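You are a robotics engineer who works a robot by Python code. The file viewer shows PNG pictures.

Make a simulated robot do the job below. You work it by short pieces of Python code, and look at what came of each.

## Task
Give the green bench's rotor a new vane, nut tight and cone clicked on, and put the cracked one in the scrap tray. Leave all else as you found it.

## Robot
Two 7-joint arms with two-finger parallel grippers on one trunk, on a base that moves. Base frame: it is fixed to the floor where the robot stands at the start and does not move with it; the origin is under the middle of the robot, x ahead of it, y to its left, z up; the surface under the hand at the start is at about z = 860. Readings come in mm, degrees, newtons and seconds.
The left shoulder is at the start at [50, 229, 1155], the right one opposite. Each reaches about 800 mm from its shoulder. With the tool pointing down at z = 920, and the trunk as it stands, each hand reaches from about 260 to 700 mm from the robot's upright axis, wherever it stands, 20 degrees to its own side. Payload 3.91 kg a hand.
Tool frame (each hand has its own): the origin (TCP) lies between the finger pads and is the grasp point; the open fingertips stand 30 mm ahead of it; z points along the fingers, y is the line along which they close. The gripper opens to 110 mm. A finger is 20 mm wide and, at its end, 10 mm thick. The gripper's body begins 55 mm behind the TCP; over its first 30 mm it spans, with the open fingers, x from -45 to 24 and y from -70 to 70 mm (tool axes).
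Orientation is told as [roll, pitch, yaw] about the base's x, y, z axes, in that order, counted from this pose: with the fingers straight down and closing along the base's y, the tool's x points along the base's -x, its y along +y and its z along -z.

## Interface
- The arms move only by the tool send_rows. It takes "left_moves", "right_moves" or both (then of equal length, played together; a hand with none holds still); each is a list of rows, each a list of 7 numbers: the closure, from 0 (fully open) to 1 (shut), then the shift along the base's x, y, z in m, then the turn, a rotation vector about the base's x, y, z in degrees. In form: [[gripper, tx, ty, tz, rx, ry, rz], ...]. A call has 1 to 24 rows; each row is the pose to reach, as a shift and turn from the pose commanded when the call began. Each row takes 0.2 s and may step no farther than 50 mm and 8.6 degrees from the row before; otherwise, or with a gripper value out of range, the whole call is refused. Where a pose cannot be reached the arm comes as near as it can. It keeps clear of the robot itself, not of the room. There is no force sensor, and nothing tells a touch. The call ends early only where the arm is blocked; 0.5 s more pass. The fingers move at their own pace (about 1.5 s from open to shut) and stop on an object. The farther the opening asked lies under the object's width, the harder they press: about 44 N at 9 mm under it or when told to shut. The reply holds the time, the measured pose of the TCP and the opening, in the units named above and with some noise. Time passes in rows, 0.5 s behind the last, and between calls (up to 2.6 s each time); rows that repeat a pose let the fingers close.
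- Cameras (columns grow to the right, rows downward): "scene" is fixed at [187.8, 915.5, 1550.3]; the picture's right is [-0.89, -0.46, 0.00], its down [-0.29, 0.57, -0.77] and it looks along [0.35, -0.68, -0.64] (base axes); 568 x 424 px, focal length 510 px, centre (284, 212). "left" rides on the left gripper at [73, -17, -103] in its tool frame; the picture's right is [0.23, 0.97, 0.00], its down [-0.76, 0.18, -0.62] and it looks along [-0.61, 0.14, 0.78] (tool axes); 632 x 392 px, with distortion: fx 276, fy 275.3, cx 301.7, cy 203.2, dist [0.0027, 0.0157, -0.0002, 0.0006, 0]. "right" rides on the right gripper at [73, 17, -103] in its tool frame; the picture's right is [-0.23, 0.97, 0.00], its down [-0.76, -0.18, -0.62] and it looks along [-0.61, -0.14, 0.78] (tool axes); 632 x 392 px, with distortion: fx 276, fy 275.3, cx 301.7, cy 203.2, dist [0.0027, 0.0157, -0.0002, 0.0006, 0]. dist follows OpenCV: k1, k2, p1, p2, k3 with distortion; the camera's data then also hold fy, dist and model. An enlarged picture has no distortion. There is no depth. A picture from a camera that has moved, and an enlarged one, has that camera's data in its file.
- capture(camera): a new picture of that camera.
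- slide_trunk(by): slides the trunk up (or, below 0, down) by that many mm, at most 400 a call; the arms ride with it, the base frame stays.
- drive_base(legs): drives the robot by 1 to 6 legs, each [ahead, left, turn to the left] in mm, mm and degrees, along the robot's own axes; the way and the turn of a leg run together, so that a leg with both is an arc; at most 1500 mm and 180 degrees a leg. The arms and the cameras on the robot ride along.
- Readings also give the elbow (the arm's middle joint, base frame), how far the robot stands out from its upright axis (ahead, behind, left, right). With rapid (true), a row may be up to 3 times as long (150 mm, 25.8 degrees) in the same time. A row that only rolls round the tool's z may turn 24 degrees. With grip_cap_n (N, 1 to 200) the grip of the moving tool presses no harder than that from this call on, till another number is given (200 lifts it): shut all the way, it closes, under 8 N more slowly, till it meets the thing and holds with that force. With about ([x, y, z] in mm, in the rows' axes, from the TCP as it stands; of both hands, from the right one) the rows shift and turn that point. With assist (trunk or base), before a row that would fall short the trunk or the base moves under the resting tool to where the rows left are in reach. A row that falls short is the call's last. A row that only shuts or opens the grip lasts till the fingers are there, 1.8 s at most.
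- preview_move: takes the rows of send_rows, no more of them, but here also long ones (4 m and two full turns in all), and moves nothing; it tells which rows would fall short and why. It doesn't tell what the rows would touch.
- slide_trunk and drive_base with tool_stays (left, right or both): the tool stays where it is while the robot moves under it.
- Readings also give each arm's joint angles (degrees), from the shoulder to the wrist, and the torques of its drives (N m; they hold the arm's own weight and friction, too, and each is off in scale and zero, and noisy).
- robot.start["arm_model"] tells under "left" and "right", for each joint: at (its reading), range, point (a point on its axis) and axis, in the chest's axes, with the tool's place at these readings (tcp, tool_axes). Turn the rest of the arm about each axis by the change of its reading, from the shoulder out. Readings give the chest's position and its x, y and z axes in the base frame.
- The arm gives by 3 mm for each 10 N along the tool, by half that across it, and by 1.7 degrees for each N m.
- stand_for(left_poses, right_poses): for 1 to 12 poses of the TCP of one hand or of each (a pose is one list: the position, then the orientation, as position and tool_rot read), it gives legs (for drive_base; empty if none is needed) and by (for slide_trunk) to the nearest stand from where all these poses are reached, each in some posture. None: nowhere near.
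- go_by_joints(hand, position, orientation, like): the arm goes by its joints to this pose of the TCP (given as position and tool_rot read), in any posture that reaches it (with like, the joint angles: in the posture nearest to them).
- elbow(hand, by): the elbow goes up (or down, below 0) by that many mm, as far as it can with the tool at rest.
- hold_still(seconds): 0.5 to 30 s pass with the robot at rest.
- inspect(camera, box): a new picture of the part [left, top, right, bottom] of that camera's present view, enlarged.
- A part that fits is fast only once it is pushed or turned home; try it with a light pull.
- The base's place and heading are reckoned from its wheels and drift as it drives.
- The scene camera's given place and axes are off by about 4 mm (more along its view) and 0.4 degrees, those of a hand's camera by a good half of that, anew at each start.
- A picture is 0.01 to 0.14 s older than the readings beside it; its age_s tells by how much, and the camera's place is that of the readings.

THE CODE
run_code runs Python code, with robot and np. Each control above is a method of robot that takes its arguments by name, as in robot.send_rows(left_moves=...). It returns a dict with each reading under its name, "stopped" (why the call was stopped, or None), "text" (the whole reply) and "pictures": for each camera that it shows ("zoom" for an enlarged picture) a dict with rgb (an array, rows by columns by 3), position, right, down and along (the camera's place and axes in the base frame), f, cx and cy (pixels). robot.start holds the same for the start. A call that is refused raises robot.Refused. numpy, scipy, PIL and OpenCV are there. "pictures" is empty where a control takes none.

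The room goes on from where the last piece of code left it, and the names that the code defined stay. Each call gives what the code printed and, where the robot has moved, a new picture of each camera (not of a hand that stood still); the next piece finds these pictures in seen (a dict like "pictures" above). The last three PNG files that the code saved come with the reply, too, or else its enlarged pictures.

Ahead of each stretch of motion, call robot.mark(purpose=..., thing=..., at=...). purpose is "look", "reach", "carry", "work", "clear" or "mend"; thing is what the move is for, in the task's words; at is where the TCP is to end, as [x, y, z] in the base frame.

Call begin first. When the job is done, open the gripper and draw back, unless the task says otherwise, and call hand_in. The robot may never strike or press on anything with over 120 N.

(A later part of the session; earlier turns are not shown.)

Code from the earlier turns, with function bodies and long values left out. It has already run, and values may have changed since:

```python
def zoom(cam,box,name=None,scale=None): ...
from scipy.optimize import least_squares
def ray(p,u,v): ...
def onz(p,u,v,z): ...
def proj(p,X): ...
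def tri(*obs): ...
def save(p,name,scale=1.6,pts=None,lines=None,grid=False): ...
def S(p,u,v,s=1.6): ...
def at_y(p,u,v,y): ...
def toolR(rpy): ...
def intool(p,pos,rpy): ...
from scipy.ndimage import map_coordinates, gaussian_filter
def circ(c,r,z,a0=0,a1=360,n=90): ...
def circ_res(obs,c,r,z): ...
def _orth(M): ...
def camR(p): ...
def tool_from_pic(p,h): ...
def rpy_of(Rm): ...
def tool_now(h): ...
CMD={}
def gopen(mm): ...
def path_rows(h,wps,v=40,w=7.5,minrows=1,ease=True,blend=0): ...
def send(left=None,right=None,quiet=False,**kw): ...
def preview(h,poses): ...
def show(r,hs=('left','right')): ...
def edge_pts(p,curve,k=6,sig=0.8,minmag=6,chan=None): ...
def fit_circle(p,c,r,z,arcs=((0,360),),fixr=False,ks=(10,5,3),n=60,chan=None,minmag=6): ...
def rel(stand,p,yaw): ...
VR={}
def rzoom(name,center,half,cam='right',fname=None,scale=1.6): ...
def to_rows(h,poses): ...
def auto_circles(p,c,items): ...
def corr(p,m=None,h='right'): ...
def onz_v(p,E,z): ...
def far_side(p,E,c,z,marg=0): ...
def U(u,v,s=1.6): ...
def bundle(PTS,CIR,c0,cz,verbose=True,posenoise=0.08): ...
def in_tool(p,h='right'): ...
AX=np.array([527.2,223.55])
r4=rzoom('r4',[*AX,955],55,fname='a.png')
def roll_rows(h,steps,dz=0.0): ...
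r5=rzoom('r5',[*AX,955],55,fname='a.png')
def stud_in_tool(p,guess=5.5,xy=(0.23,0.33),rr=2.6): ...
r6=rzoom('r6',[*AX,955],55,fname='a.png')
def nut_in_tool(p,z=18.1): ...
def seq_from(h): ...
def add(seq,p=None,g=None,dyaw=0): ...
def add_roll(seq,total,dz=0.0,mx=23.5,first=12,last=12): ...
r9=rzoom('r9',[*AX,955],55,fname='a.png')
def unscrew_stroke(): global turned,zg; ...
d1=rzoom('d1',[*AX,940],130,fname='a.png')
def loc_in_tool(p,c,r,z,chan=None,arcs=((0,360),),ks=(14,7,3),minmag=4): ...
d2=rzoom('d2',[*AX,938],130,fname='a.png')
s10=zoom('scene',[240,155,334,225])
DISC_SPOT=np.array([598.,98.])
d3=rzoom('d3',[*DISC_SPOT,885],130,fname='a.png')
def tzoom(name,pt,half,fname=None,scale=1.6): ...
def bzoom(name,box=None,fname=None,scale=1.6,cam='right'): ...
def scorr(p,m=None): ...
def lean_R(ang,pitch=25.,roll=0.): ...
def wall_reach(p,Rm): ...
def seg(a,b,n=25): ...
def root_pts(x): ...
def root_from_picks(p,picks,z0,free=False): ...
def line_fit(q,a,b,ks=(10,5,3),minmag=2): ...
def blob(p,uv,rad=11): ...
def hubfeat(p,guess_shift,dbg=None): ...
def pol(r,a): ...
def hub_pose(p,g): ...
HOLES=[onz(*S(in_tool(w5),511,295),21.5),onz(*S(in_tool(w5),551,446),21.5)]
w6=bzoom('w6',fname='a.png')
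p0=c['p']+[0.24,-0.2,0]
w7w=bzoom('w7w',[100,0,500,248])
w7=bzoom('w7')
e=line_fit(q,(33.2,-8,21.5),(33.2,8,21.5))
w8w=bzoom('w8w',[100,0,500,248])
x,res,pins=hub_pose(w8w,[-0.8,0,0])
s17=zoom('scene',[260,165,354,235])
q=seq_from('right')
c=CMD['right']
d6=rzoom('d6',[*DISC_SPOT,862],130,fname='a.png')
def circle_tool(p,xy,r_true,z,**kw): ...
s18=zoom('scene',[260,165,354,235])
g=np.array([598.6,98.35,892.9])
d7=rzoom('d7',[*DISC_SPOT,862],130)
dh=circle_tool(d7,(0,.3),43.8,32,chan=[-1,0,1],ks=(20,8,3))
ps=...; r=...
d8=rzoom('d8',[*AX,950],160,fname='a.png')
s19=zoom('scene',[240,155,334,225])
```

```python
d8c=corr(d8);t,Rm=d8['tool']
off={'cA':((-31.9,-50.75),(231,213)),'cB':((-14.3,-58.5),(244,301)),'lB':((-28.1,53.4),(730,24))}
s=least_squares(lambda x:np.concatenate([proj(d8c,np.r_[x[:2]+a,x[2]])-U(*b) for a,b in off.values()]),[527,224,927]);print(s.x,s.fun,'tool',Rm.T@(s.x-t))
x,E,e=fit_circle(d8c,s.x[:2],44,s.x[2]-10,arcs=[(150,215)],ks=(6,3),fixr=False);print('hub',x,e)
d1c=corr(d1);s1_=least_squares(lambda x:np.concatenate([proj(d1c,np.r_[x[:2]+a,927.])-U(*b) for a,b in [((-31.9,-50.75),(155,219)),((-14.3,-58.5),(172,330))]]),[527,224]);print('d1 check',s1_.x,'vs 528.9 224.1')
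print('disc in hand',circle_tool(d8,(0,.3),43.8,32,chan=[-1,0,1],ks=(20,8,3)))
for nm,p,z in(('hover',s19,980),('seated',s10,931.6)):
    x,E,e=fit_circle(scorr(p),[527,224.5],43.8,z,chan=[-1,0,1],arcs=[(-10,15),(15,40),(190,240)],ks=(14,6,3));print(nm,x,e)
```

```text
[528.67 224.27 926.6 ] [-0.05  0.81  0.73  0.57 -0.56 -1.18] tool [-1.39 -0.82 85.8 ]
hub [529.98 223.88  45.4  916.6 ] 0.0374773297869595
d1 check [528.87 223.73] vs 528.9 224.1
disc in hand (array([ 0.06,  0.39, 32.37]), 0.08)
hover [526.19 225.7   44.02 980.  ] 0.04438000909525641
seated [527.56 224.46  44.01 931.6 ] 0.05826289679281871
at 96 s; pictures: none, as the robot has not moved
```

```python
c=CMD['right'];p0=np.array([528.6+1.1,223.7-1.0,0])
r=send(right=[(p0+[0,0,z],c['R'],c['g']) for z in(1005,998,990,983,979.5)])
d9=rzoom('d9',[*AX,955],100,fname='a.png')
zt=d9['tool'][0][2]-968
print('stud',circle_tool(d9,(0,.3),2.96,zt,ks=(25,10,4),minmag=2), fit_circle(in_tool(d9),(0,.3),2.96,zt,ks=(25,10,4),minmag=2)[0])
s20=zoom('scene',[240,155,334,225]);save(s20,'b.png',1.8)
x,E,e=fit_circle(scorr(s20),[527,224.5],43.8,931.6+d9['tool'][0][2]-963.63,chan=[-1,0,1],arcs=[(-10,15),(15,40),(190,240)],ks=(14,6,3));print(x,e)
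```

```text
right: read [530.2 224.  980.9] [-0.1  0.1 -7.9] open 34.2 cmd [529.7 222.7 979.5] [ 0.  0. -8.]
   cam-tcp [529.38 224.71 980.22] [-0.12  0.24 -7.95] err [-0.32  2.01  0.72]
   q [110.1, 21.1, -110.2, 105.6, -74.6, 73.5, -76.8] tau [10.18, 0.37, 8.4, -0.73, 0.02, -0.1, 0.11]
   t 97.5 stopped None chest [128.1, 151.4, 1157.5] ["right joints allow a turn about the tool's z of: [270.0, -90.0]"]
stud (array([ 1.2 , -0.11, 12.97]), 0.01) [ 1.66  0.    2.94 12.22]
[529.53 223.45  44.08 948.19] 0.04863970765889292
at 98 s; pictures: scene, right, a.png, b.png
```

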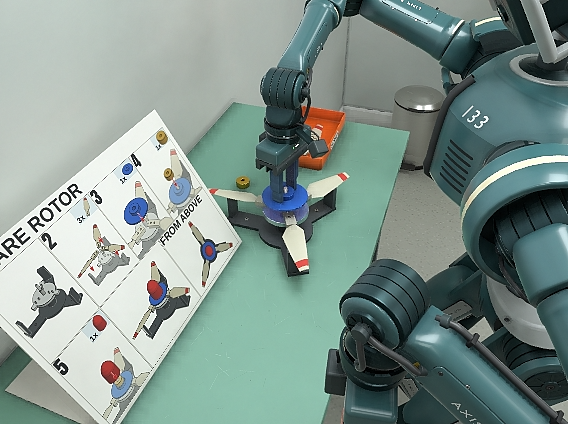

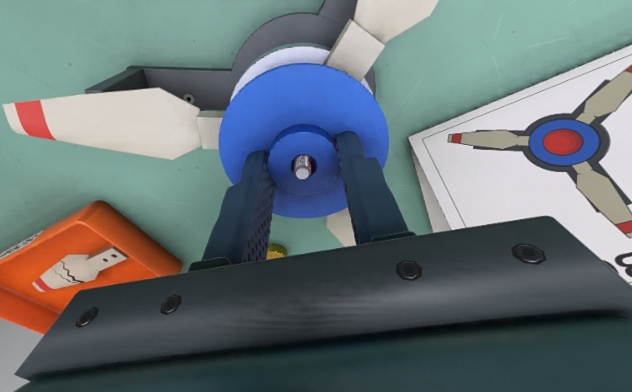

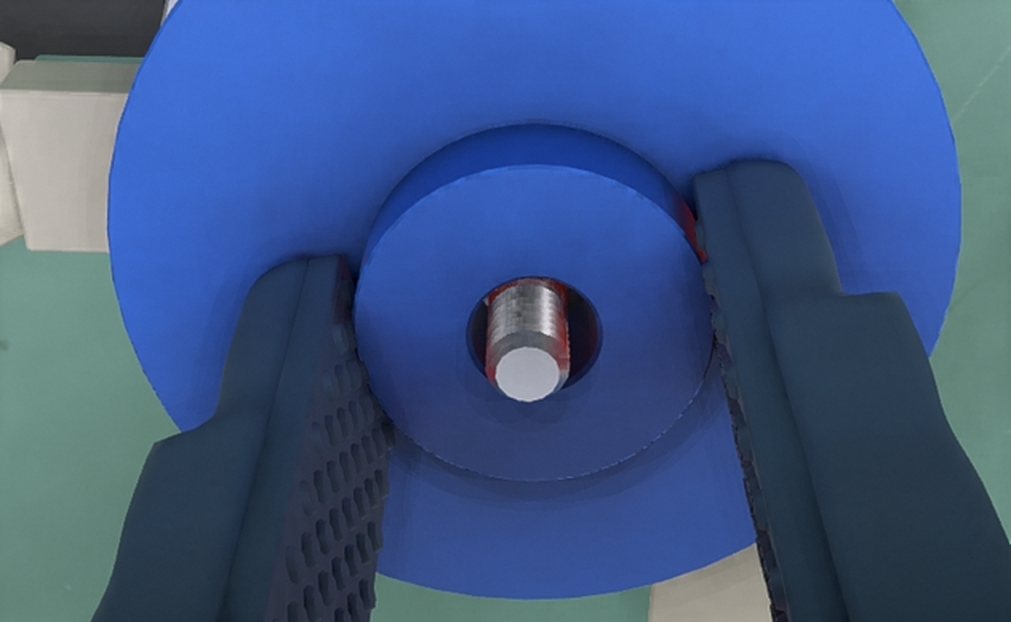

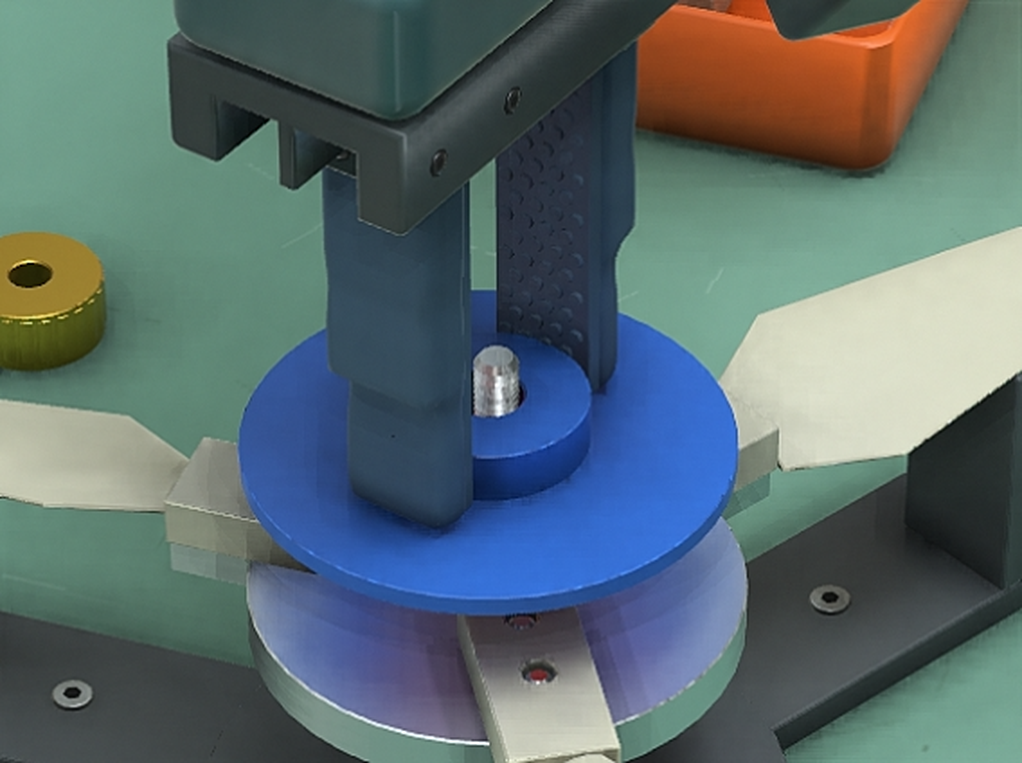

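```python
c=CMD['right'];p0=np.array([528.5,222.7,0])
r=send(right=[(p0+[0,0,z],c['R'],c['g']) for z in(977.5,975,972,968,964,961.8)])
d10=rzoom('d10',[*AX,955],100,fname='a.png')
zt=d10['tool'][0][2]-968
print('stud',circle_tool(d10,(0,.3),2.96,zt,ks=(25,10,4),minmag=2),'before',circle_tool(d2,(0,.3),2.96,-4.4,ks=(25,10,4),minmag=2))
s21=zoom('scene',[240,155,334,225]);save(s21,'b.png',1.8)
x,E,e=fit_circle(scorr(s21),[527,224.5],43.8,931.6,chan=[-1,0,1],arcs=[(-10,15),(15,40),(190,240)],ks=(14,6,3));print(x,e)
```

```text
right: read [530.  224.7 964.2] [-0.1  0.1 -7.9] open 34.2 cmd [528.5 222.7 961.8] [ 0.  0. -8.]
   cam-tcp [528.19 223.57 963.23] [-0.18  0.17 -7.96] err [-0.31  0.87  1.43]
   q [108.4, 20.7, -111.3, 105.8, -76.6, 71.9, -75.9] tau [8.86, -0.4, 7.59, -1.45, 0.11, -0.02, -0.02]
   t 98.9 stopped None chest [128.0, 151.3, 1157.6] ["right joints allow a turn about the tool's z of: [270.0, -90.0]"]
stud (array([ 0.11, -0.01, -4.52]), 0.023) before (array([ 0.28,  0.21, -4.9 ]), 0.03)
[527.58 224.59  44.01 931.6 ] 0.05572921046678658
at 99 s; pictures: scene, right, a.png, b.png
```

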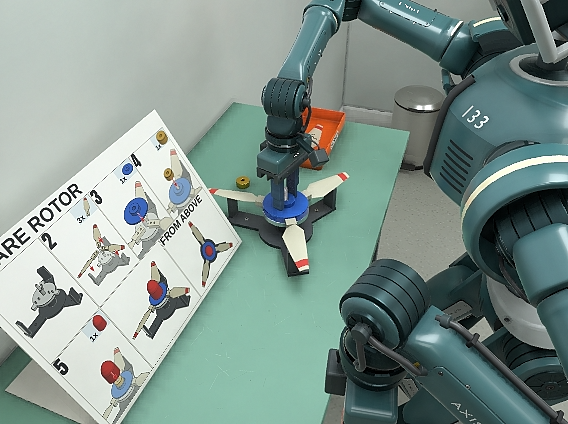

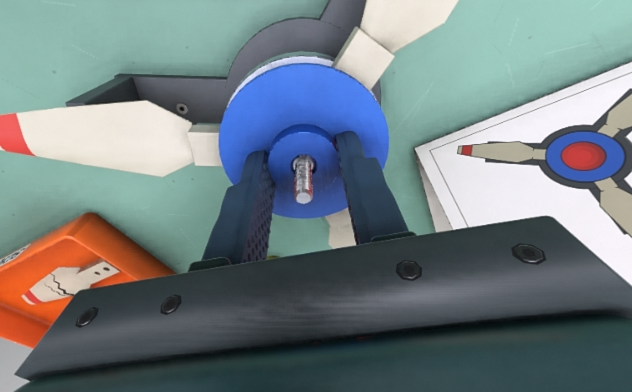

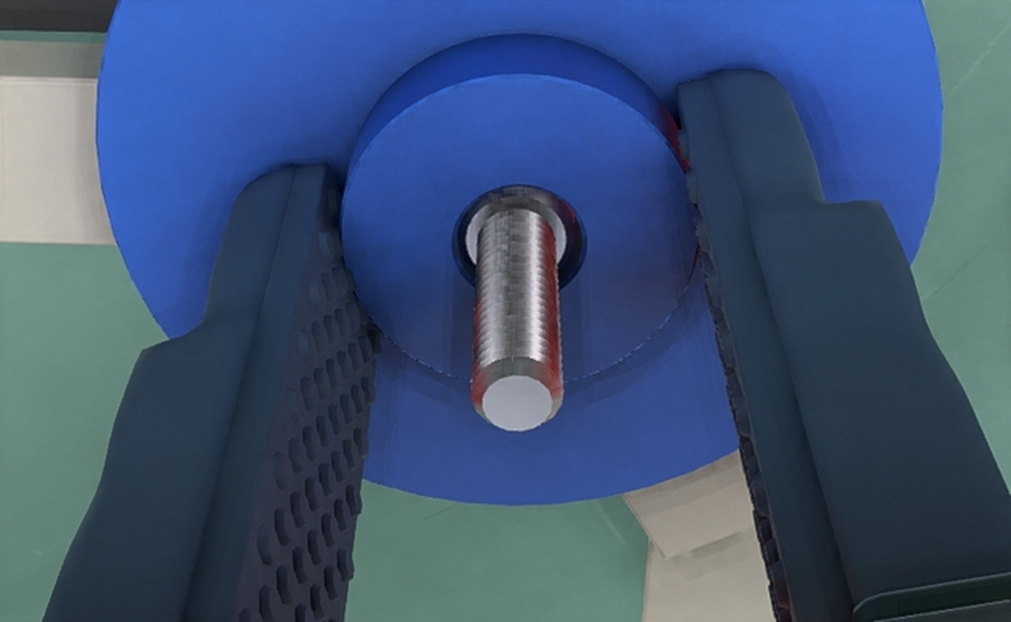

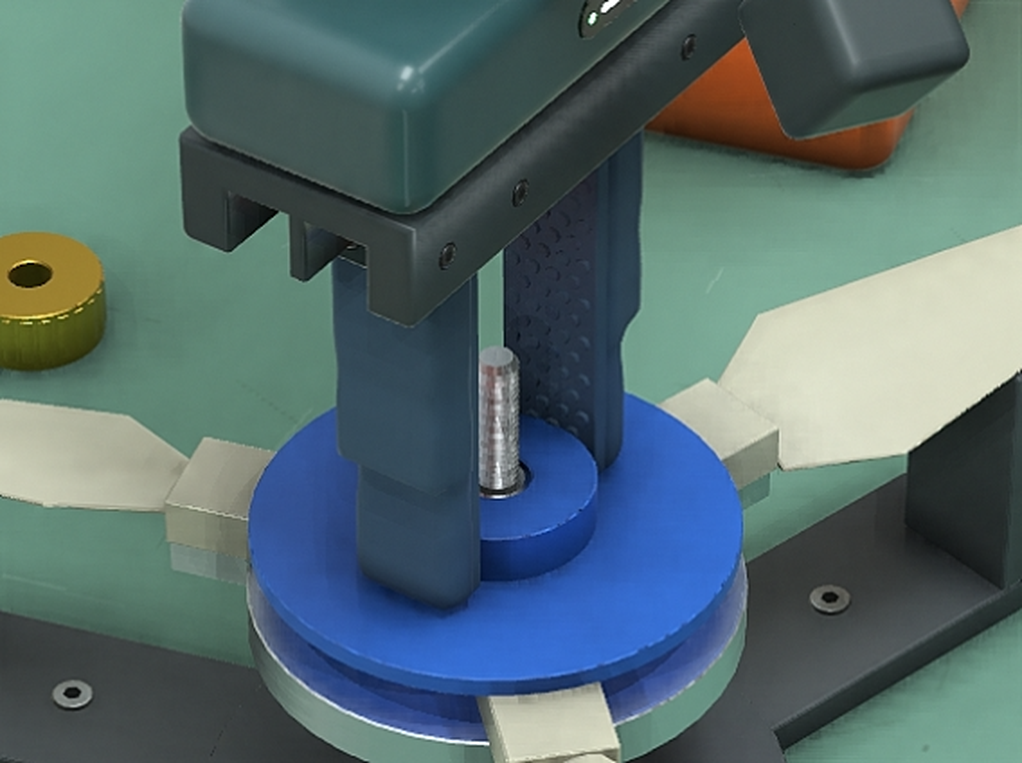

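```python
robot.mark(purpose='clear',thing='disc',at=[528.5,222.7,1010])
q=seq_from('right');add(q,p=CMD['right']['p']+[0,0,1]);add(q,g=gopen(48))
r=send(right=q[1:],quiet=True)
NP=np.array([684.3,127.2])
robot.mark(purpose='reach',thing='nut',at=[*NP,889])
c=CMD['right']
ps=path_rows('right',[([528.5,222.7,1008],None,None),([550,210,1020],[0,0,0],None),([665,139,985],[0,0,32],gopen(46)),([*NP,945],[0,0,40],None),([*NP,912],None,None)],v=36,w=8)
r=send(right=ps)
n4=rzoom('n4',[*NP,872],70,fname='a.png')
FAR=[(125,235)]
print('nut now',circle_tool(n4,(0,.3),14.93,42,chan=[1,0,-1],arcs=[(100,260)],ks=(40,20,8,3)),fit_circle(in_tool(n4),(0,.3),14.93,42,chan=[1,0,-1],arcs=[(100,260)],ks=(40,20,8,3))[0])
```

```text
right: read [683.6 127.  913.3] [-0.1  0.  39.9] open 46.2 cmd [684.3 127.2 912. ] [ 0.  0. 40.]
   cam-tcp [684.37 127.39 912.18] [-0.04  0.03 39.81] err [0.07 0.19 0.18]
   q [97.0, 33.2, -110.7, 84.0, -82.2, 73.9, -154.8] tau [11.66, 0.53, 8.54, -0.24, -0.02, -0.03, 0.05]
   t 102.0 stopped None chest [131.5, 151.7, 1158.3] ["right joints allow a turn about the tool's z of: [330.0, -10.0]"]
nut now (array([-0.77,  1.46, 42.25]), 0.007) [-0.65  1.48 14.9  42.  ]
at 102 s; pictures: scene, right, a.png
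```

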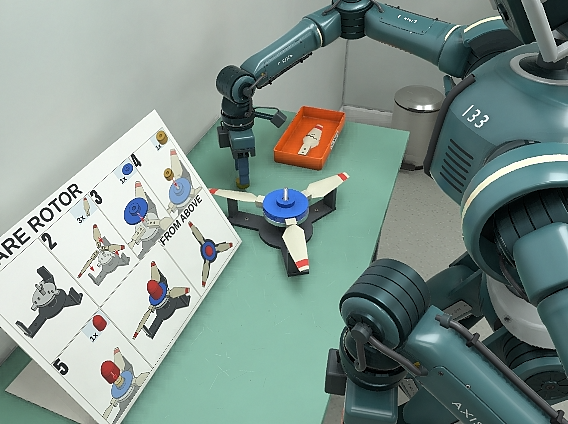

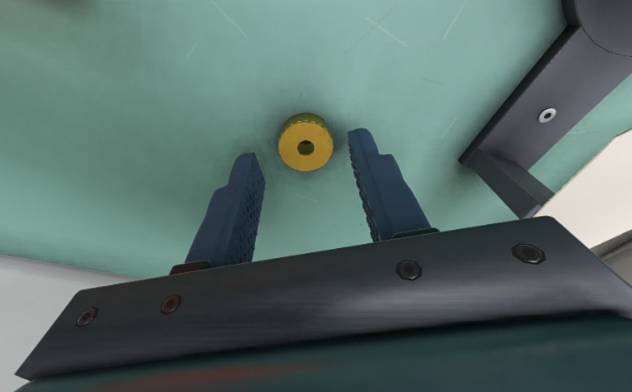

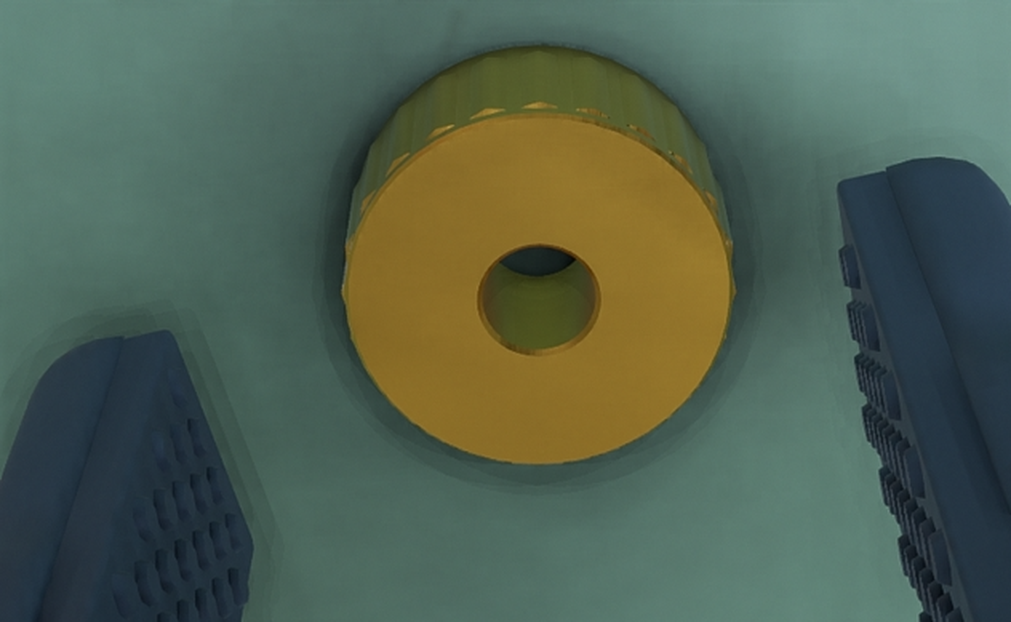

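```python
g=np.array([684.3,128.4,888.6])
ps=path_rows('right',[(g+[0,0,7],None,gopen(42)),(g,None,gopen(40))],v=10,ease=False)
ps.append((ps[-1][0],ps[-1][1],gopen(19)))
r=send(right=ps)
n5=rzoom('n5',[*NP,872],60)
nh=circle_tool(n5,(0,.3),14.93,18.3,chan=[1,0,-1],arcs=[(125,235)],ks=(30,12,4));print(nh)
if 27.5<r['right_opening']<30 and np.hypot(*nh[0][:2])<2:
    robot.mark(purpose='carry',thing='nut',at=[527.3,223.4,977])
    ps=path_rows('right',[(g+[0,0,55],None,None),([670,137,995],[0,0,46],None),([545,212,1026],[0,0,73],None),([527.3,223.4,1020],[0,0,77],None)],v=36,w=8)
    ps+=[(np.array([527.3,223.4,z]),ps[-1][1],ps[-1][2]) for z in(1012,1007,1005)]
    r=send(right=ps)
n6=rzoom('n6',[*AX,950],130,fname='a.png')
print('disc',circle_tool(n6,(0,.3),43.8,74,chan=[-1,0,1],ks=(20,8,3)),'nut',circle_tool(n6,(0,.3),14.93,18.3,chan=[1,0,-1],arcs=[(125,235)],ks=(20,8,4)))
s22=zoom('scene',[240,155,334,225]);save(s22,'b.png',1.8)
```

```text
right: read [684.  128.2 890.3] [ 0.   0.  39.9] open 28.3 cmd [684.3 128.4 888.6] [ 0.  0. 40.]
   cam-tcp [682.58 127.72 890.46] [-0.06  0.05 39.8 ] err [-1.72 -0.68  1.86]
   q [94.5, 32.4, -111.3, 82.7, -83.6, 71.8, -154.8] tau [11.64, -0.66, 8.32, -0.77, 0.03, 0.04, 0.05]
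   t 103.4 stopped None chest [131.4, 151.7, 1158.3] ["right joints allow a turn about the tool's z of: [330.0, -10.0]"]
(array([-0.2 ,  0.23, 18.88]), 0.005)
right: read [ 528.3  226.5 1007.2] [-0.2  0.  77. ] open 28.3 cmd [ 527.3  223.4 1005. ] [ 0.  0. 77.]
   cam-tcp [ 527.72  224.54 1005.73] [-0.32 -0.02 76.87] err [0.42 1.14 0.73]
   q [107.7, 22.5, -102.5, 105.5, -75.8, 80.6, -160.6] tau [10.04, 0.15, 8.62, -1.07, 0.01, -0.03, 0.06]
   t 106.3 stopped None chest [130.4, 150.0, 1156.3] ["right joints allow a turn about the tool's z of: [360.0, -10.0]"]
disc (array([ 0.92,  0.26, 75.12]), 0.053) nut (array([-0.41,  0.15, 19.32]), 0.008)
at 106 s; pictures: scene, right, a.png, b.png
```

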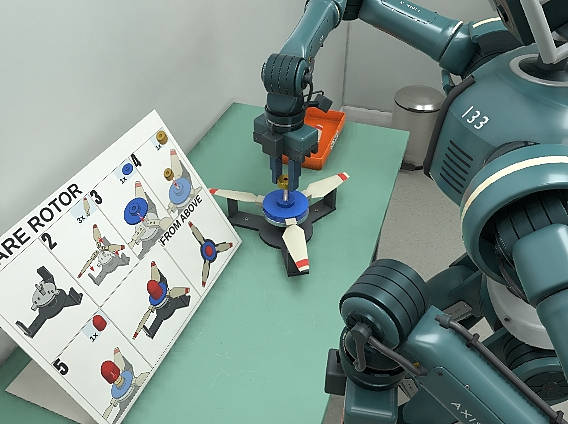

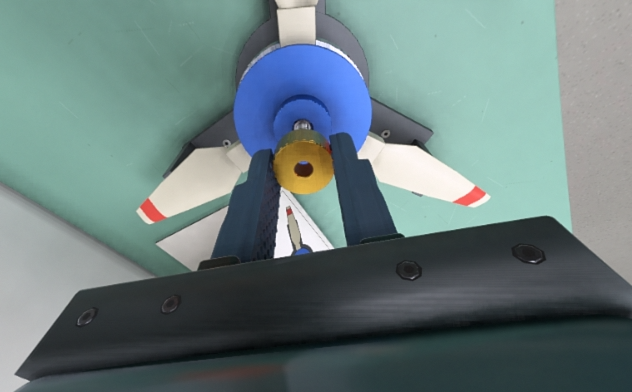

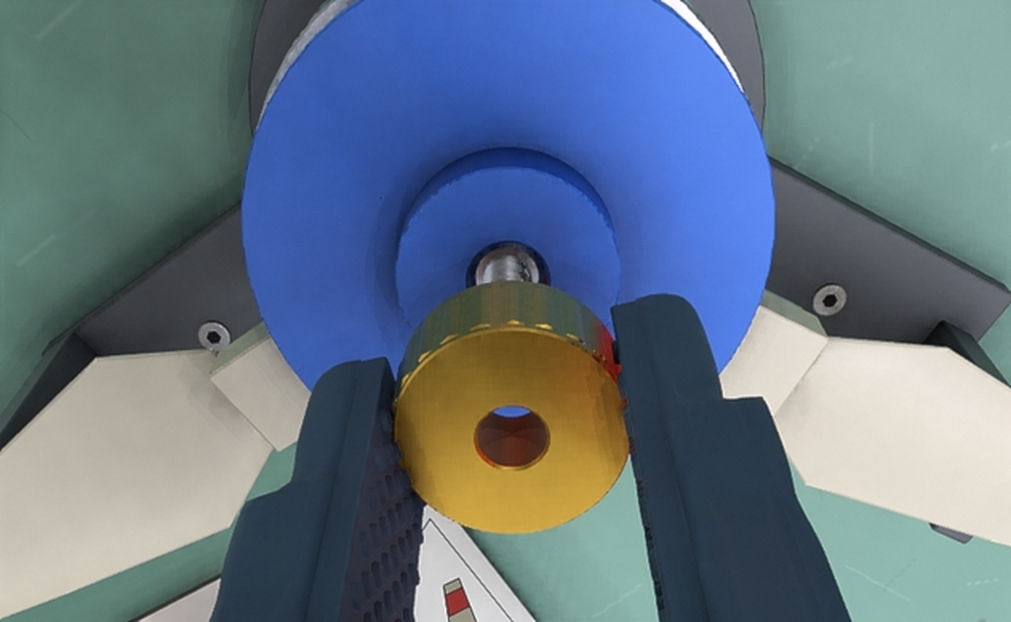

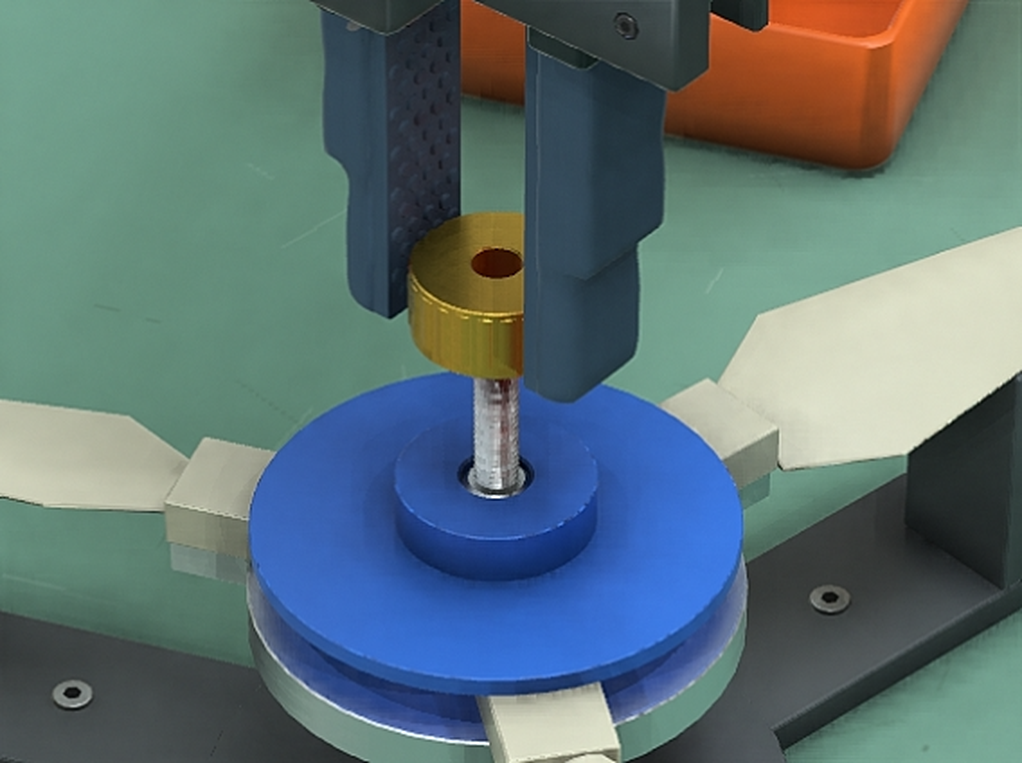

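```python
c=CMD['right'];p0=np.array([527.15,222.7,0])
r=send(right=[(p0+[0,0,z],c['R'],c['g']) for z in(1003,1001.8)],quiet=True)
n7=rzoom('n7',[*AX,950],130)
dd=circle_tool(n7,(0,.3),43.8,72,chan=[-1,0,1],ks=(20,8,3));print('disc',dd)
err=dd[0][:2]-[-0.2,0.25]
if np.linalg.norm(err)<0.9:
    p0=p0+c['R']@np.r_[err*0.6,0];p0[2]=0
    r=send(right=[(p0+[0,0,z],c['R'],c['g']) for z in(1000,998,995.5,992,987,982,979)])
n8=rzoom('n8',[*AX,958],55,fname='a.png')
print('stud',stud_in_tool(n8,11,xy=(-0.2,0.25)),nut_in_tool(n8,18.9))
s23=zoom('scene',[240,155,334,225]);save(s23,'b.png',1.8)
```

```text
disc (array([ 0.04,  0.48, 71.35]), 0.044)
right: read [527.7 223.9 980.7] [-0.3 -0.1 76.9] open 28.3 cmd [526.98 222.59 979.  ] [ 0.  0. 77.]
   cam-tcp [526.46 224.78 980.83] [-0.31 -0.03 76.89] err [-0.52  2.19  1.83]
   q [105.2, 22.5, -104.3, 106.3, -79.0, 78.3, -159.6] tau [9.55, -0.09, 7.98, 0.02, 0.5, 0.19, 0.05]
   t 108.7 stopped None chest [130.6, 150.1, 1156.3] ["right joints allow a turn about the tool's z of: [360.0, -10.0]"]
stud (array([-0.1 , -0.16, 12.75]), np.float64(2.939787520193143), 0.010397068689000255) (array([-0.2 ,  0.21, 15.  , 18.9 ]), 0.0053192548271745466)
at 109 s; pictures: scene, right, a.png, b.png
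```

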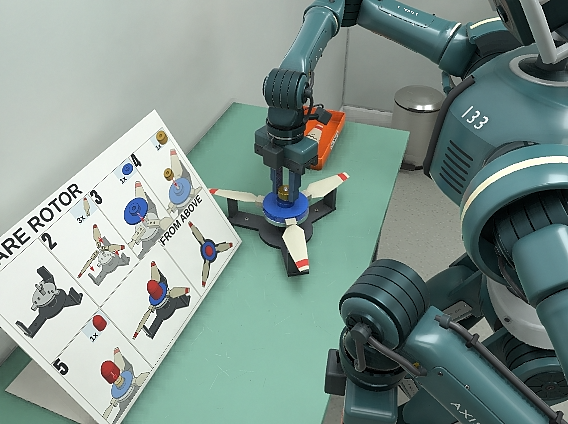

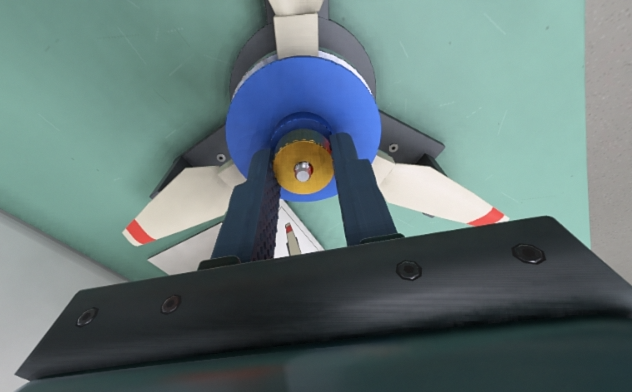

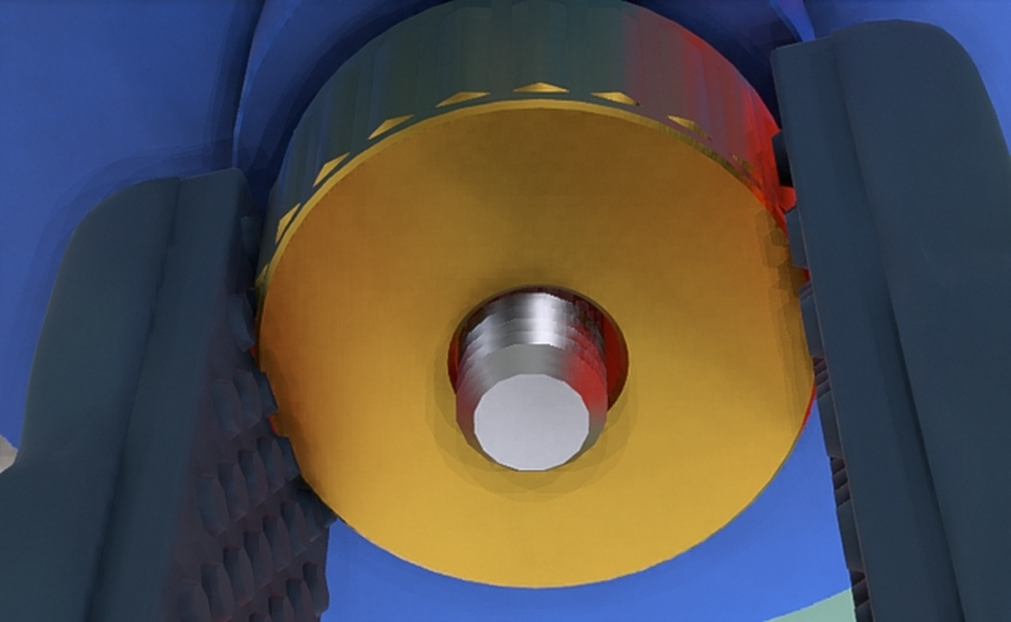

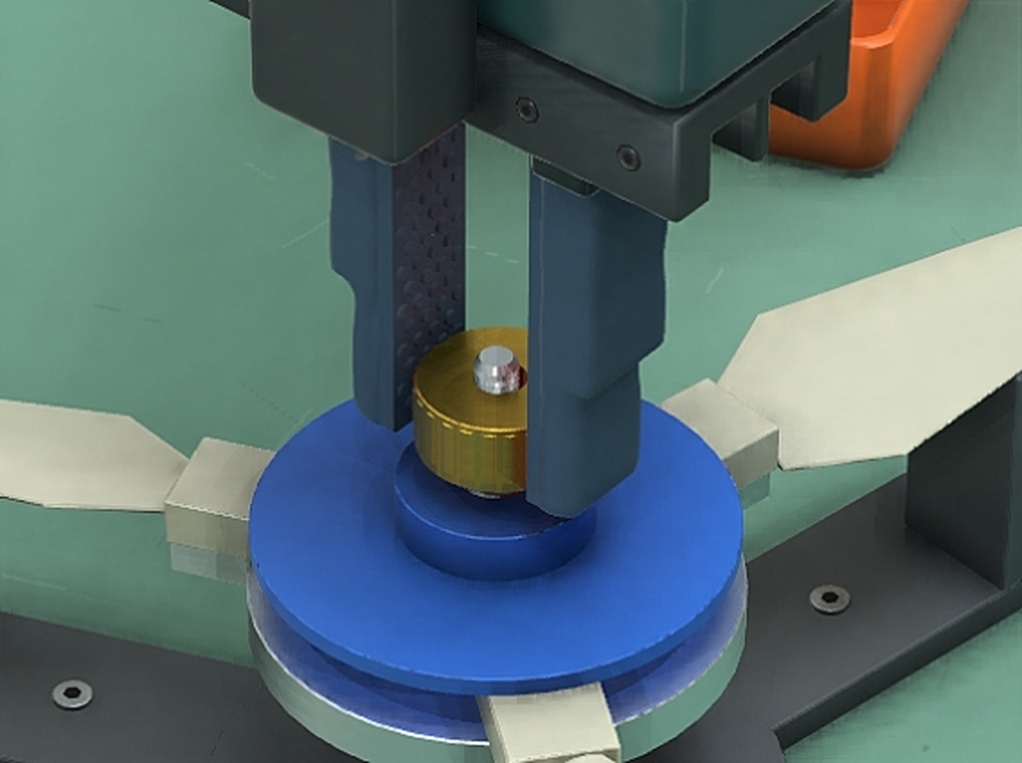

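```python
def protr(p,guess):
    nx,e=nut_in_tool(p,18.1);s,rr,e2=stud_in_tool(p,18.1-guess,xy=tuple(nx[:2]))
    return round(18.1-s[2],2),nx[:3].round(2),s.round(2)
print('tight ref',protr(r4,12.5),'after 320',protr(r6,11.6),'after 652',protr(r9,10.4),'now',protr(n8,6))
robot.mark(purpose='work',thing='nut',at=[527.3,223.1,973])
c=CMD['right'];p0=np.array([527.4,222.9,0])
r=send(right=[(p0+[0,0,z],c['R'],c['g']) for z in(977,975.3,974)])
n9=rzoom('n9',[*AX,958],55);print('seated',protr(n9,8.8))
q=seq_from('right');add_roll(q,-332,dz=-1.0,first=8)
r=send(right=q[1:])
n10=rzoom('n10',[*AX,958],55,fname='a.png');print('stroke 1',protr(n10,10))
s24=zoom('scene',[240,155,334,225]);save(s24,'b.png',1.8)
```

```text
tight ref (np.float64(12.6), array([ 0.27,  0.3 , 14.97]), array([0.26, 0.34, 5.5 ])) after 320 (np.float64(11.62), array([ 0.2 ,  0.31, 14.95]), array([0.2 , 0.31, 6.48])) after 652 (np.float64(10.3), array([ 0.39,  0.36, 14.88]), array([0.39, 0.34, 7.8 ])) now (np.float64(6.09), array([ 0.27,  0.32, 14.89]), array([ 0.36, -0.05, 12.01]))
right: read [528.5 224.8 978.7] [-0.3 -0.1 76.9] open 28.3 cmd [527.4 222.9 974. ] [ 0.  0. 77.]
   cam-tcp [527.8  223.72 976.34] [-0.34 -0.11 76.94] err [0.4  0.82 2.34]
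   q [104.8, 22.4, -104.4, 106.2, -79.4, 78.1, -159.7] tau [7.5, -0.84, 5.84, 0.08, 0.43, 0.12, 0.02]
   t 109.4 stopped None chest [130.3, 150.0, 1156.4] ["right joints allow a turn about the tool's z of: [360.0, -10.0]"]
seated (np.float64(8.16), array([ 0.32,  0.33, 14.89]), array([0.33, 0.26, 9.94]))
right: read [527.7 225.6 978. ] [ -0.1  -0.1 105.2] open 28.3 cmd [527.4 222.9 973. ] [  0.   0. 105.]
   cam-tcp [528.56 223.85 976.98] [ -0.16  -0.1  105.23] err [1.16 0.95 3.98]
   q [132.5, 6.1, -137.0, 106.0, -47.4, 48.8, 155.7] tau [7.35, 1.84, 2.63, -1.12, 0.09, 0.16, 0.1]
   t 113.1 stopped None chest [128.8, 149.9, 1155.6] ["right joints allow a turn about the tool's z of: [30.0, -340.0]"]
stroke 1 (np.float64(9.35), array([ 0.28,  0.34, 14.95]), array([0.28, 0.33, 8.75]))
at 113 s; pictures: scene, right, a.png, b.png
```

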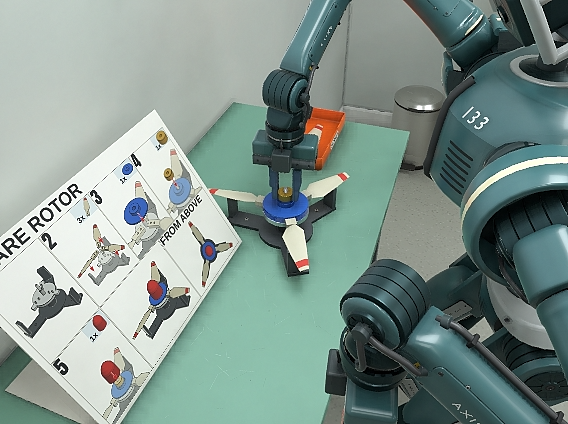

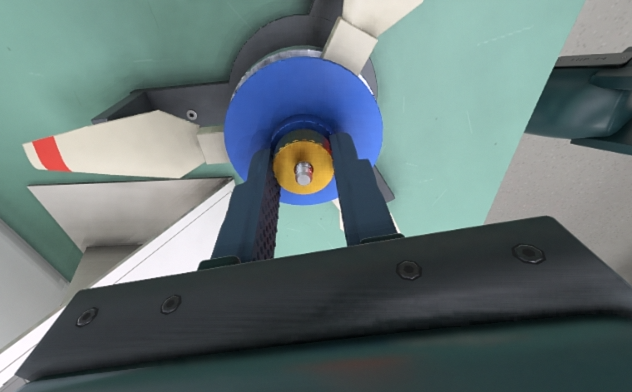

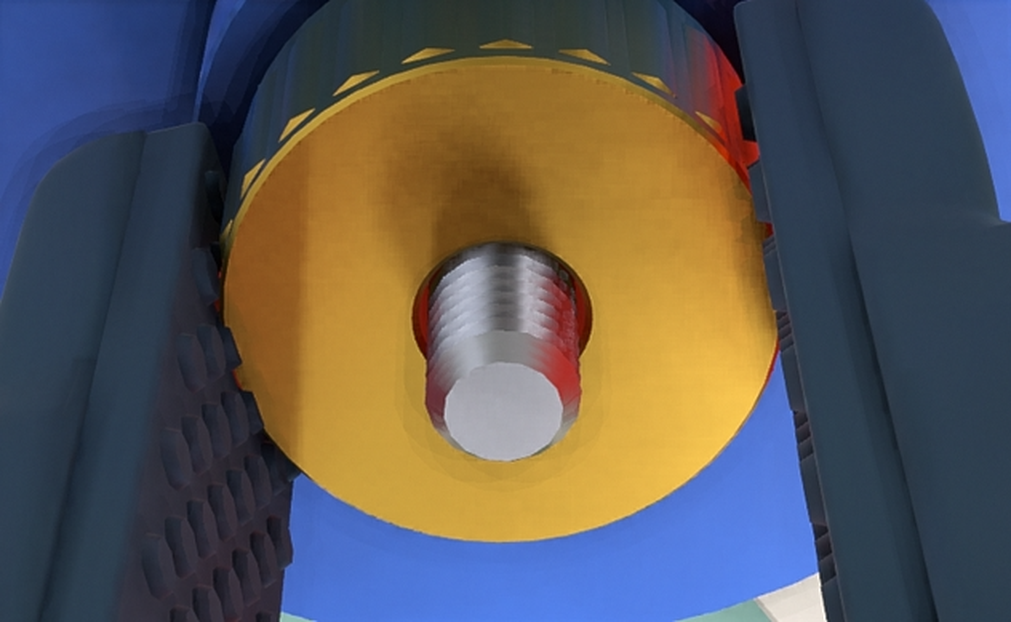

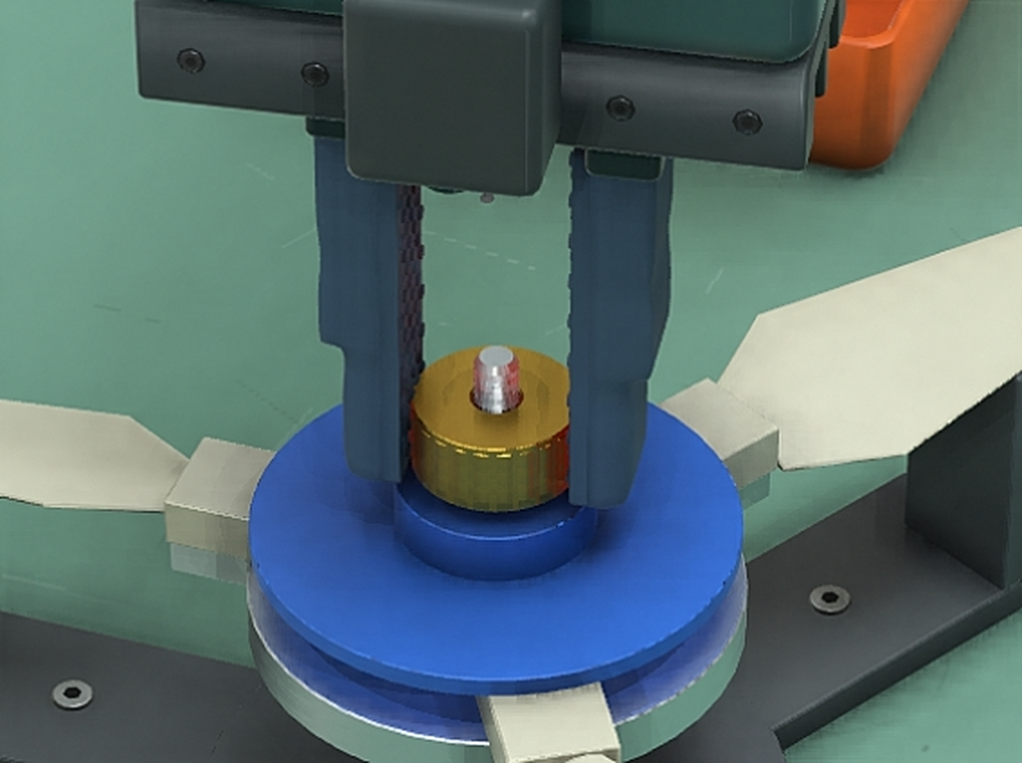

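```python
def screw_stroke(zg,turn=-332,back=332,name='x'):
    q=seq_from('right');xy=[527.3,223.2]
    add(q,p=xy+[zg]);add(q,g=gopen(39));add_roll(q,back);add(q,g=gopen(19))
    r=send(right=q[1:],quiet=True)
    a=rzoom('sa',[*AX,957],55);pa=protr(a,968-(zg+1-18.1))
    q=seq_from('right');add_roll(q,turn,dz=turn/360*1.25-0.3)
    r=send(right=q[1:])
    b=rzoom(name,[*AX,957],55,fname='a.png');pb=protr(b,pa[0]+1)
    print(pa,pb);return pa[0],pb[0],r
a,b,r=screw_stroke(975.6)
if 0.9<b-a<1.4 and not r['stopped']:
    a,b,r=screw_stroke(974.5)
s25=zoom('scene',[240,155,334,225]);save(s25,'b.png',1.8)
```

```text
right: read [527.7 223.8 976.5] [ -0.2   0.  104.9] open 28.3 cmd [527.3  223.2  974.15] [  0.   0. 105.]
   cam-tcp [529.05 223.34 974.88] [ -0.19  -0.02 104.84] err [1.75 0.14 0.73]
   q [131.3, 7.3, -135.6, 106.1, -49.9, 50.1, 157.8] tau [8.84, 1.37, 4.27, -3.21, 0.3, -0.15, 0.03]
   t 121.6 stopped None chest [130.1, 150.9, 1155.1] ["right joints allow a turn about the tool's z of: [30.0, -340.0]"]
(np.float64(9.16), array([-0.19,  0.35, 14.85]), array([-0.18,  0.29,  8.94])) (np.float64(10.4), array([-0.14,  0.38, 14.89]), array([-0.13,  0.34,  7.7 ]))
right: read [527.9 224.3 975.1] [ -0.1  -0.3 105. ] open 28.3 cmd [527.3  223.2  973.05] [  0.   0. 105.]
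   cam-tcp [528.25 223.71 973.24] [ -0.06  -0.1  104.87] err [0.95 0.51 0.19]
   q [130.2, 8.2, -134.7, 106.3, -51.7, 50.6, 158.9] tau [9.01, 1.13, 5.05, -1.49, 0.46, 0.15, 0.12]
   t 129.8 stopped None chest [130.0, 150.6, 1156.9] ["right joints allow a turn about the tool's z of: [30.0, -340.0]"]
(np.float64(10.46), array([-0.66,  0.28, 14.94]), array([-0.67,  0.31,  7.64])) (np.float64(11.7), array([-0.63,  0.31, 14.96]), array([-0.63,  0.29,  6.4 ]))
at 130 s; pictures: scene, a.png, b.png
```

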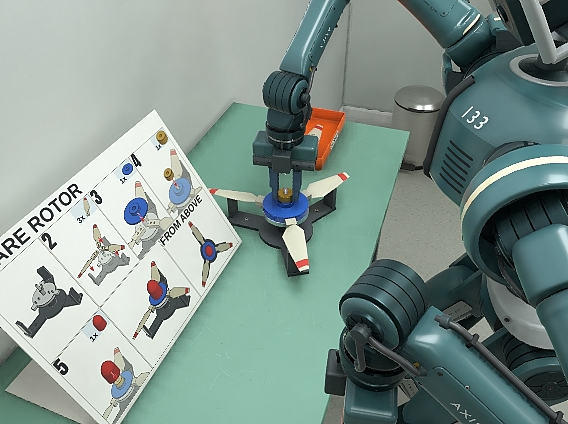

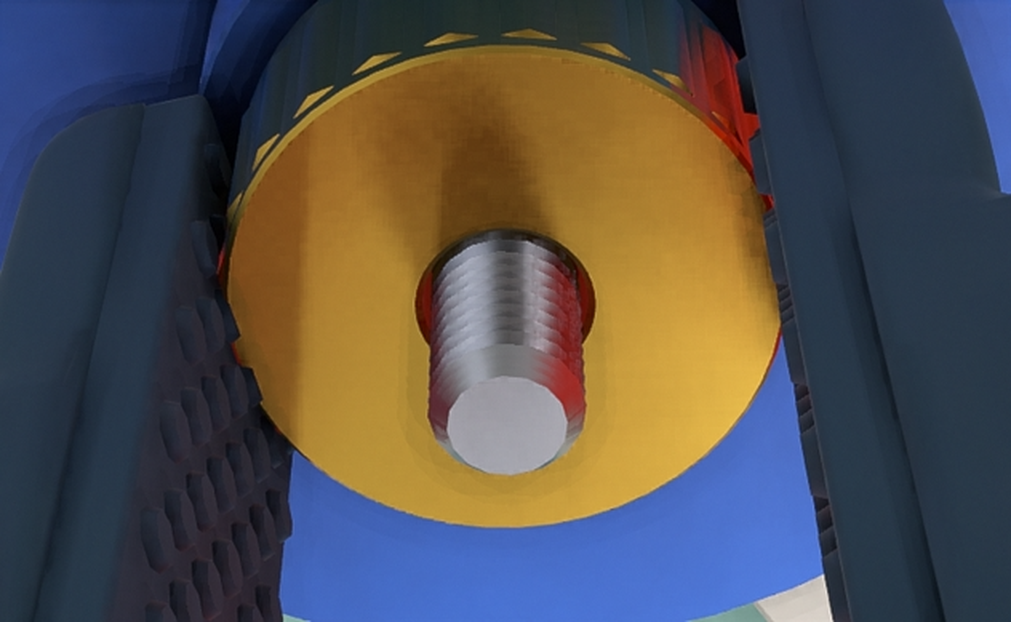

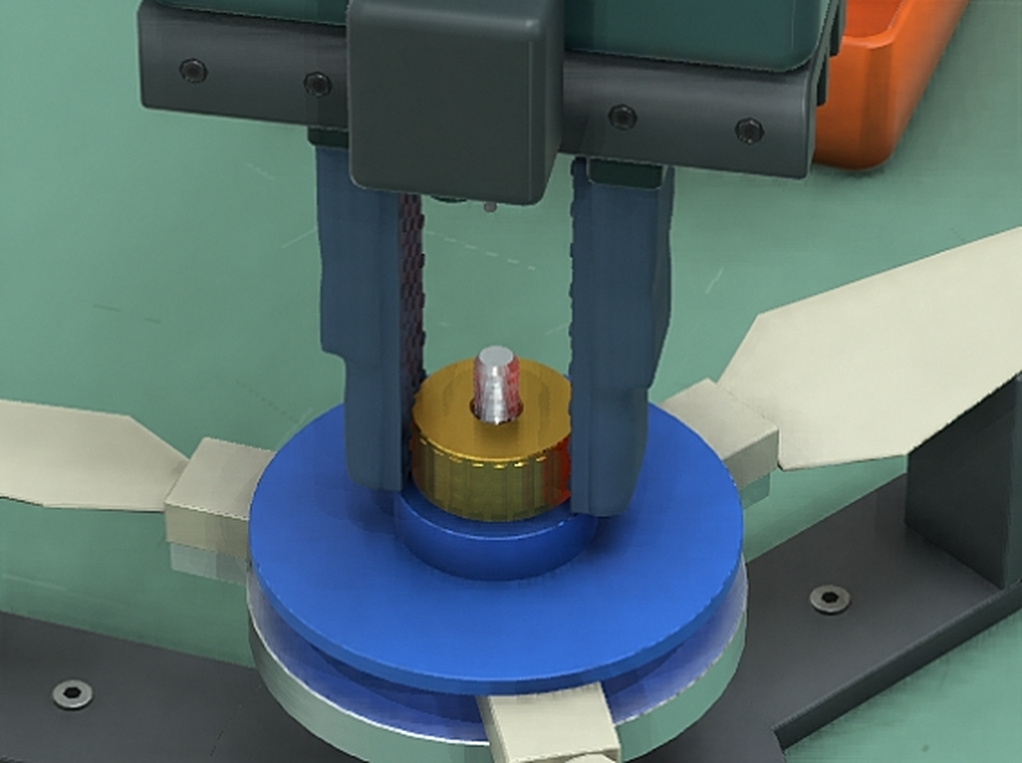

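```python
def knurl_phase(p):
    q=in_tool(p);nx,e=nut_in_tool(p,18.1)
    a=np.linspace(-32,40,289);im=p['rgb'].astype(float);im=gaussian_filter(im[...,0]+im[...,1]-2*im[...,2],0.7)
    best=None
    for dz in np.arange(0.6,2.6,0.1):
        P=np.stack([nx[0]+15.15*np.cos(np.radians(a)),nx[1]+15.15*np.sin(np.radians(a)),np.full(len(a),18.1+dz)],1);uv=proj(q,P)
        v=map_coordinates(im,[uv[:,1],uv[:,0]],order=1);v=v-np.polyval(np.polyfit(a,v,2),a)
        cc=(v*np.hanning(len(a))*np.exp(-2j*np.pi*a/15)).sum()
        if best is None or abs(cc)>abs(best): best=cc
    return round(float(-np.angle(best)/2/np.pi*15),2)
print([knurl_phase(p) for p in (r4,r5,r6,n9,n10)])
a,b,r=screw_stroke(973.5,turn=-235,name='f1')
print('phase',knurl_phase(VR['sa']),knurl_phase(VR['f1']))
```

```text
[-1.98, -1.53, -0.85, -0.75, -0.73]
right: read [527.8 224.4 974.5] [   0.    -0.1 -158.1] open 28.3 cmd [527.3  223.2  972.38] [   0.    0. -158.]
   cam-tcp [528.38 223.45 974.15] [  -0.07   -0.18 -158.11] err [1.08 0.25 1.77]
   q [118.6, 16.8, -121.1, 106.1, -66.9, 63.4, 70.5] tau [10.2, 0.69, 7.11, -1.92, 0.18, -0.15, 0.11]
   t 137.4 stopped None chest [129.6, 150.9, 1156.7] ["right joints allow a turn about the tool's z of: [120.0, -240.0]"]
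(np.float64(11.64), array([-0.49,  0.32, 14.91]), array([-0.5 ,  0.35,  6.46])) (np.float64(12.6), array([-0.68,  0.34, 14.92]), array([-0.68,  0.34,  5.5 ]))
phase 5.52 3.23
at 137 s; pictures: scene, right, a.png
```

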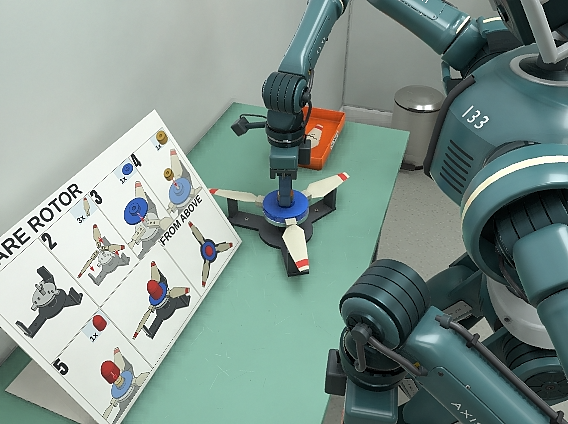

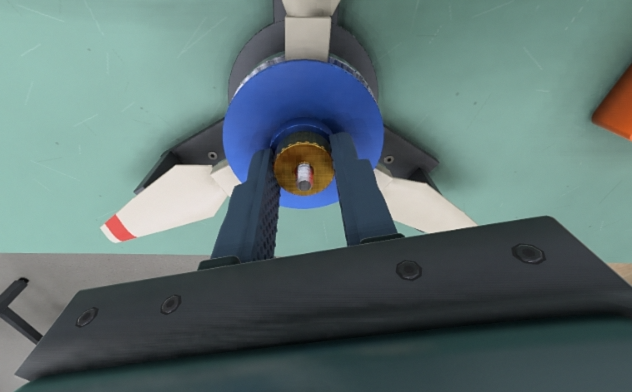

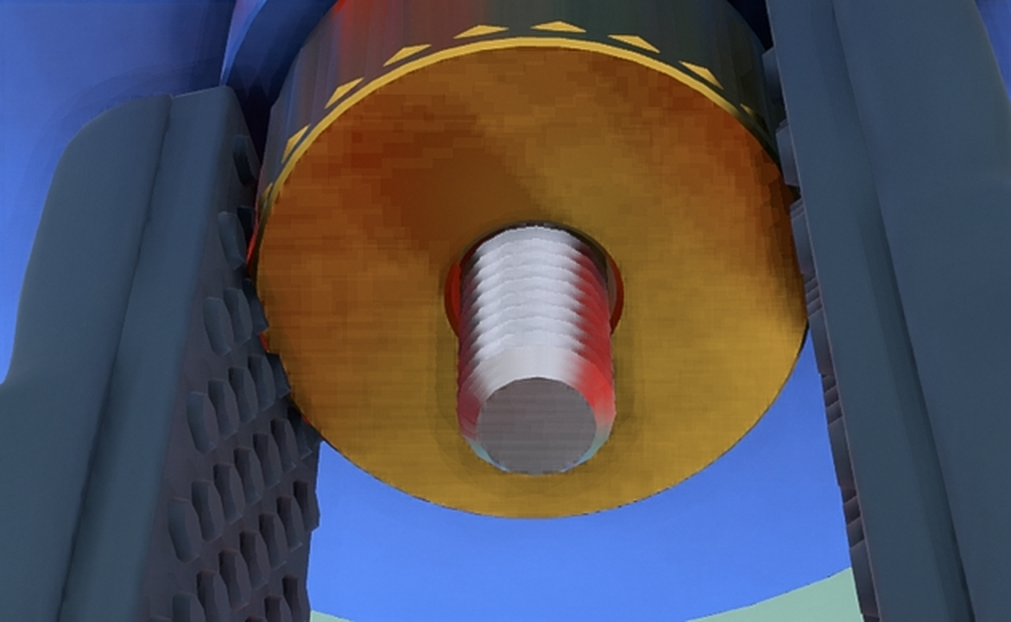

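```python
ph0=knurl_phase(VR['f1'])
for i in range(4):
    q=seq_from('right')
    for d in(-7,-7,-6): add(q,dyaw=d)
    r=send(right=q[1:],quiet=True)
    p=rzoom('f2',[*AX,957],55,fname='a.png');ph=knurl_phase(p)
    tq=r['right_joint torques'][6]
    print(i,'yaw cmd',rpy_of(CMD['right']['R'])[2].round(1),'read',r['right_tool_rot'][2],rpy_of(p['tool'][1])[2].round(2),'tau7',tq,'phase',ph,'protr',protr(p,12.7),r['right_opening'],r['stopped'])
    dph=(ph-ph0+7.5)%15-7.5;ph0=ph
    if abs(tq)>0.45 or abs(dph)>3 or r['stopped']: break
```

```text
0 yaw cmd -178.0 read -178.2 -178.25 tau7 0.04 phase 3.28 protr (np.float64(12.63), array([-0.69,  0.34, 14.91]), array([-0.69,  0.36,  5.47])) 28.3 None
1 yaw cmd 162.0 read 162.3 162.13 tau7 0.27 phase 1.92 protr (np.float64(12.69), array([-0.65,  0.33, 14.91]), array([-0.65,  0.35,  5.41])) 28.2 None
2 yaw cmd 142.0 read 142.6 142.53 tau7 0.41 phase -0.1 protr (np.float64(12.68), array([-0.25,  0.31, 14.89]), array([-0.25,  0.32,  5.42])) 28.2 None
3 yaw cmd 122.0 read 122.8 122.78 tau7 0.59 phase -2.98 protr (np.float64(12.59), array([-0.1 ,  0.34, 14.86]), array([-0.1 ,  0.35,  5.51])) 28.3 None
at 141 s; pictures: scene, right, a.png
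```

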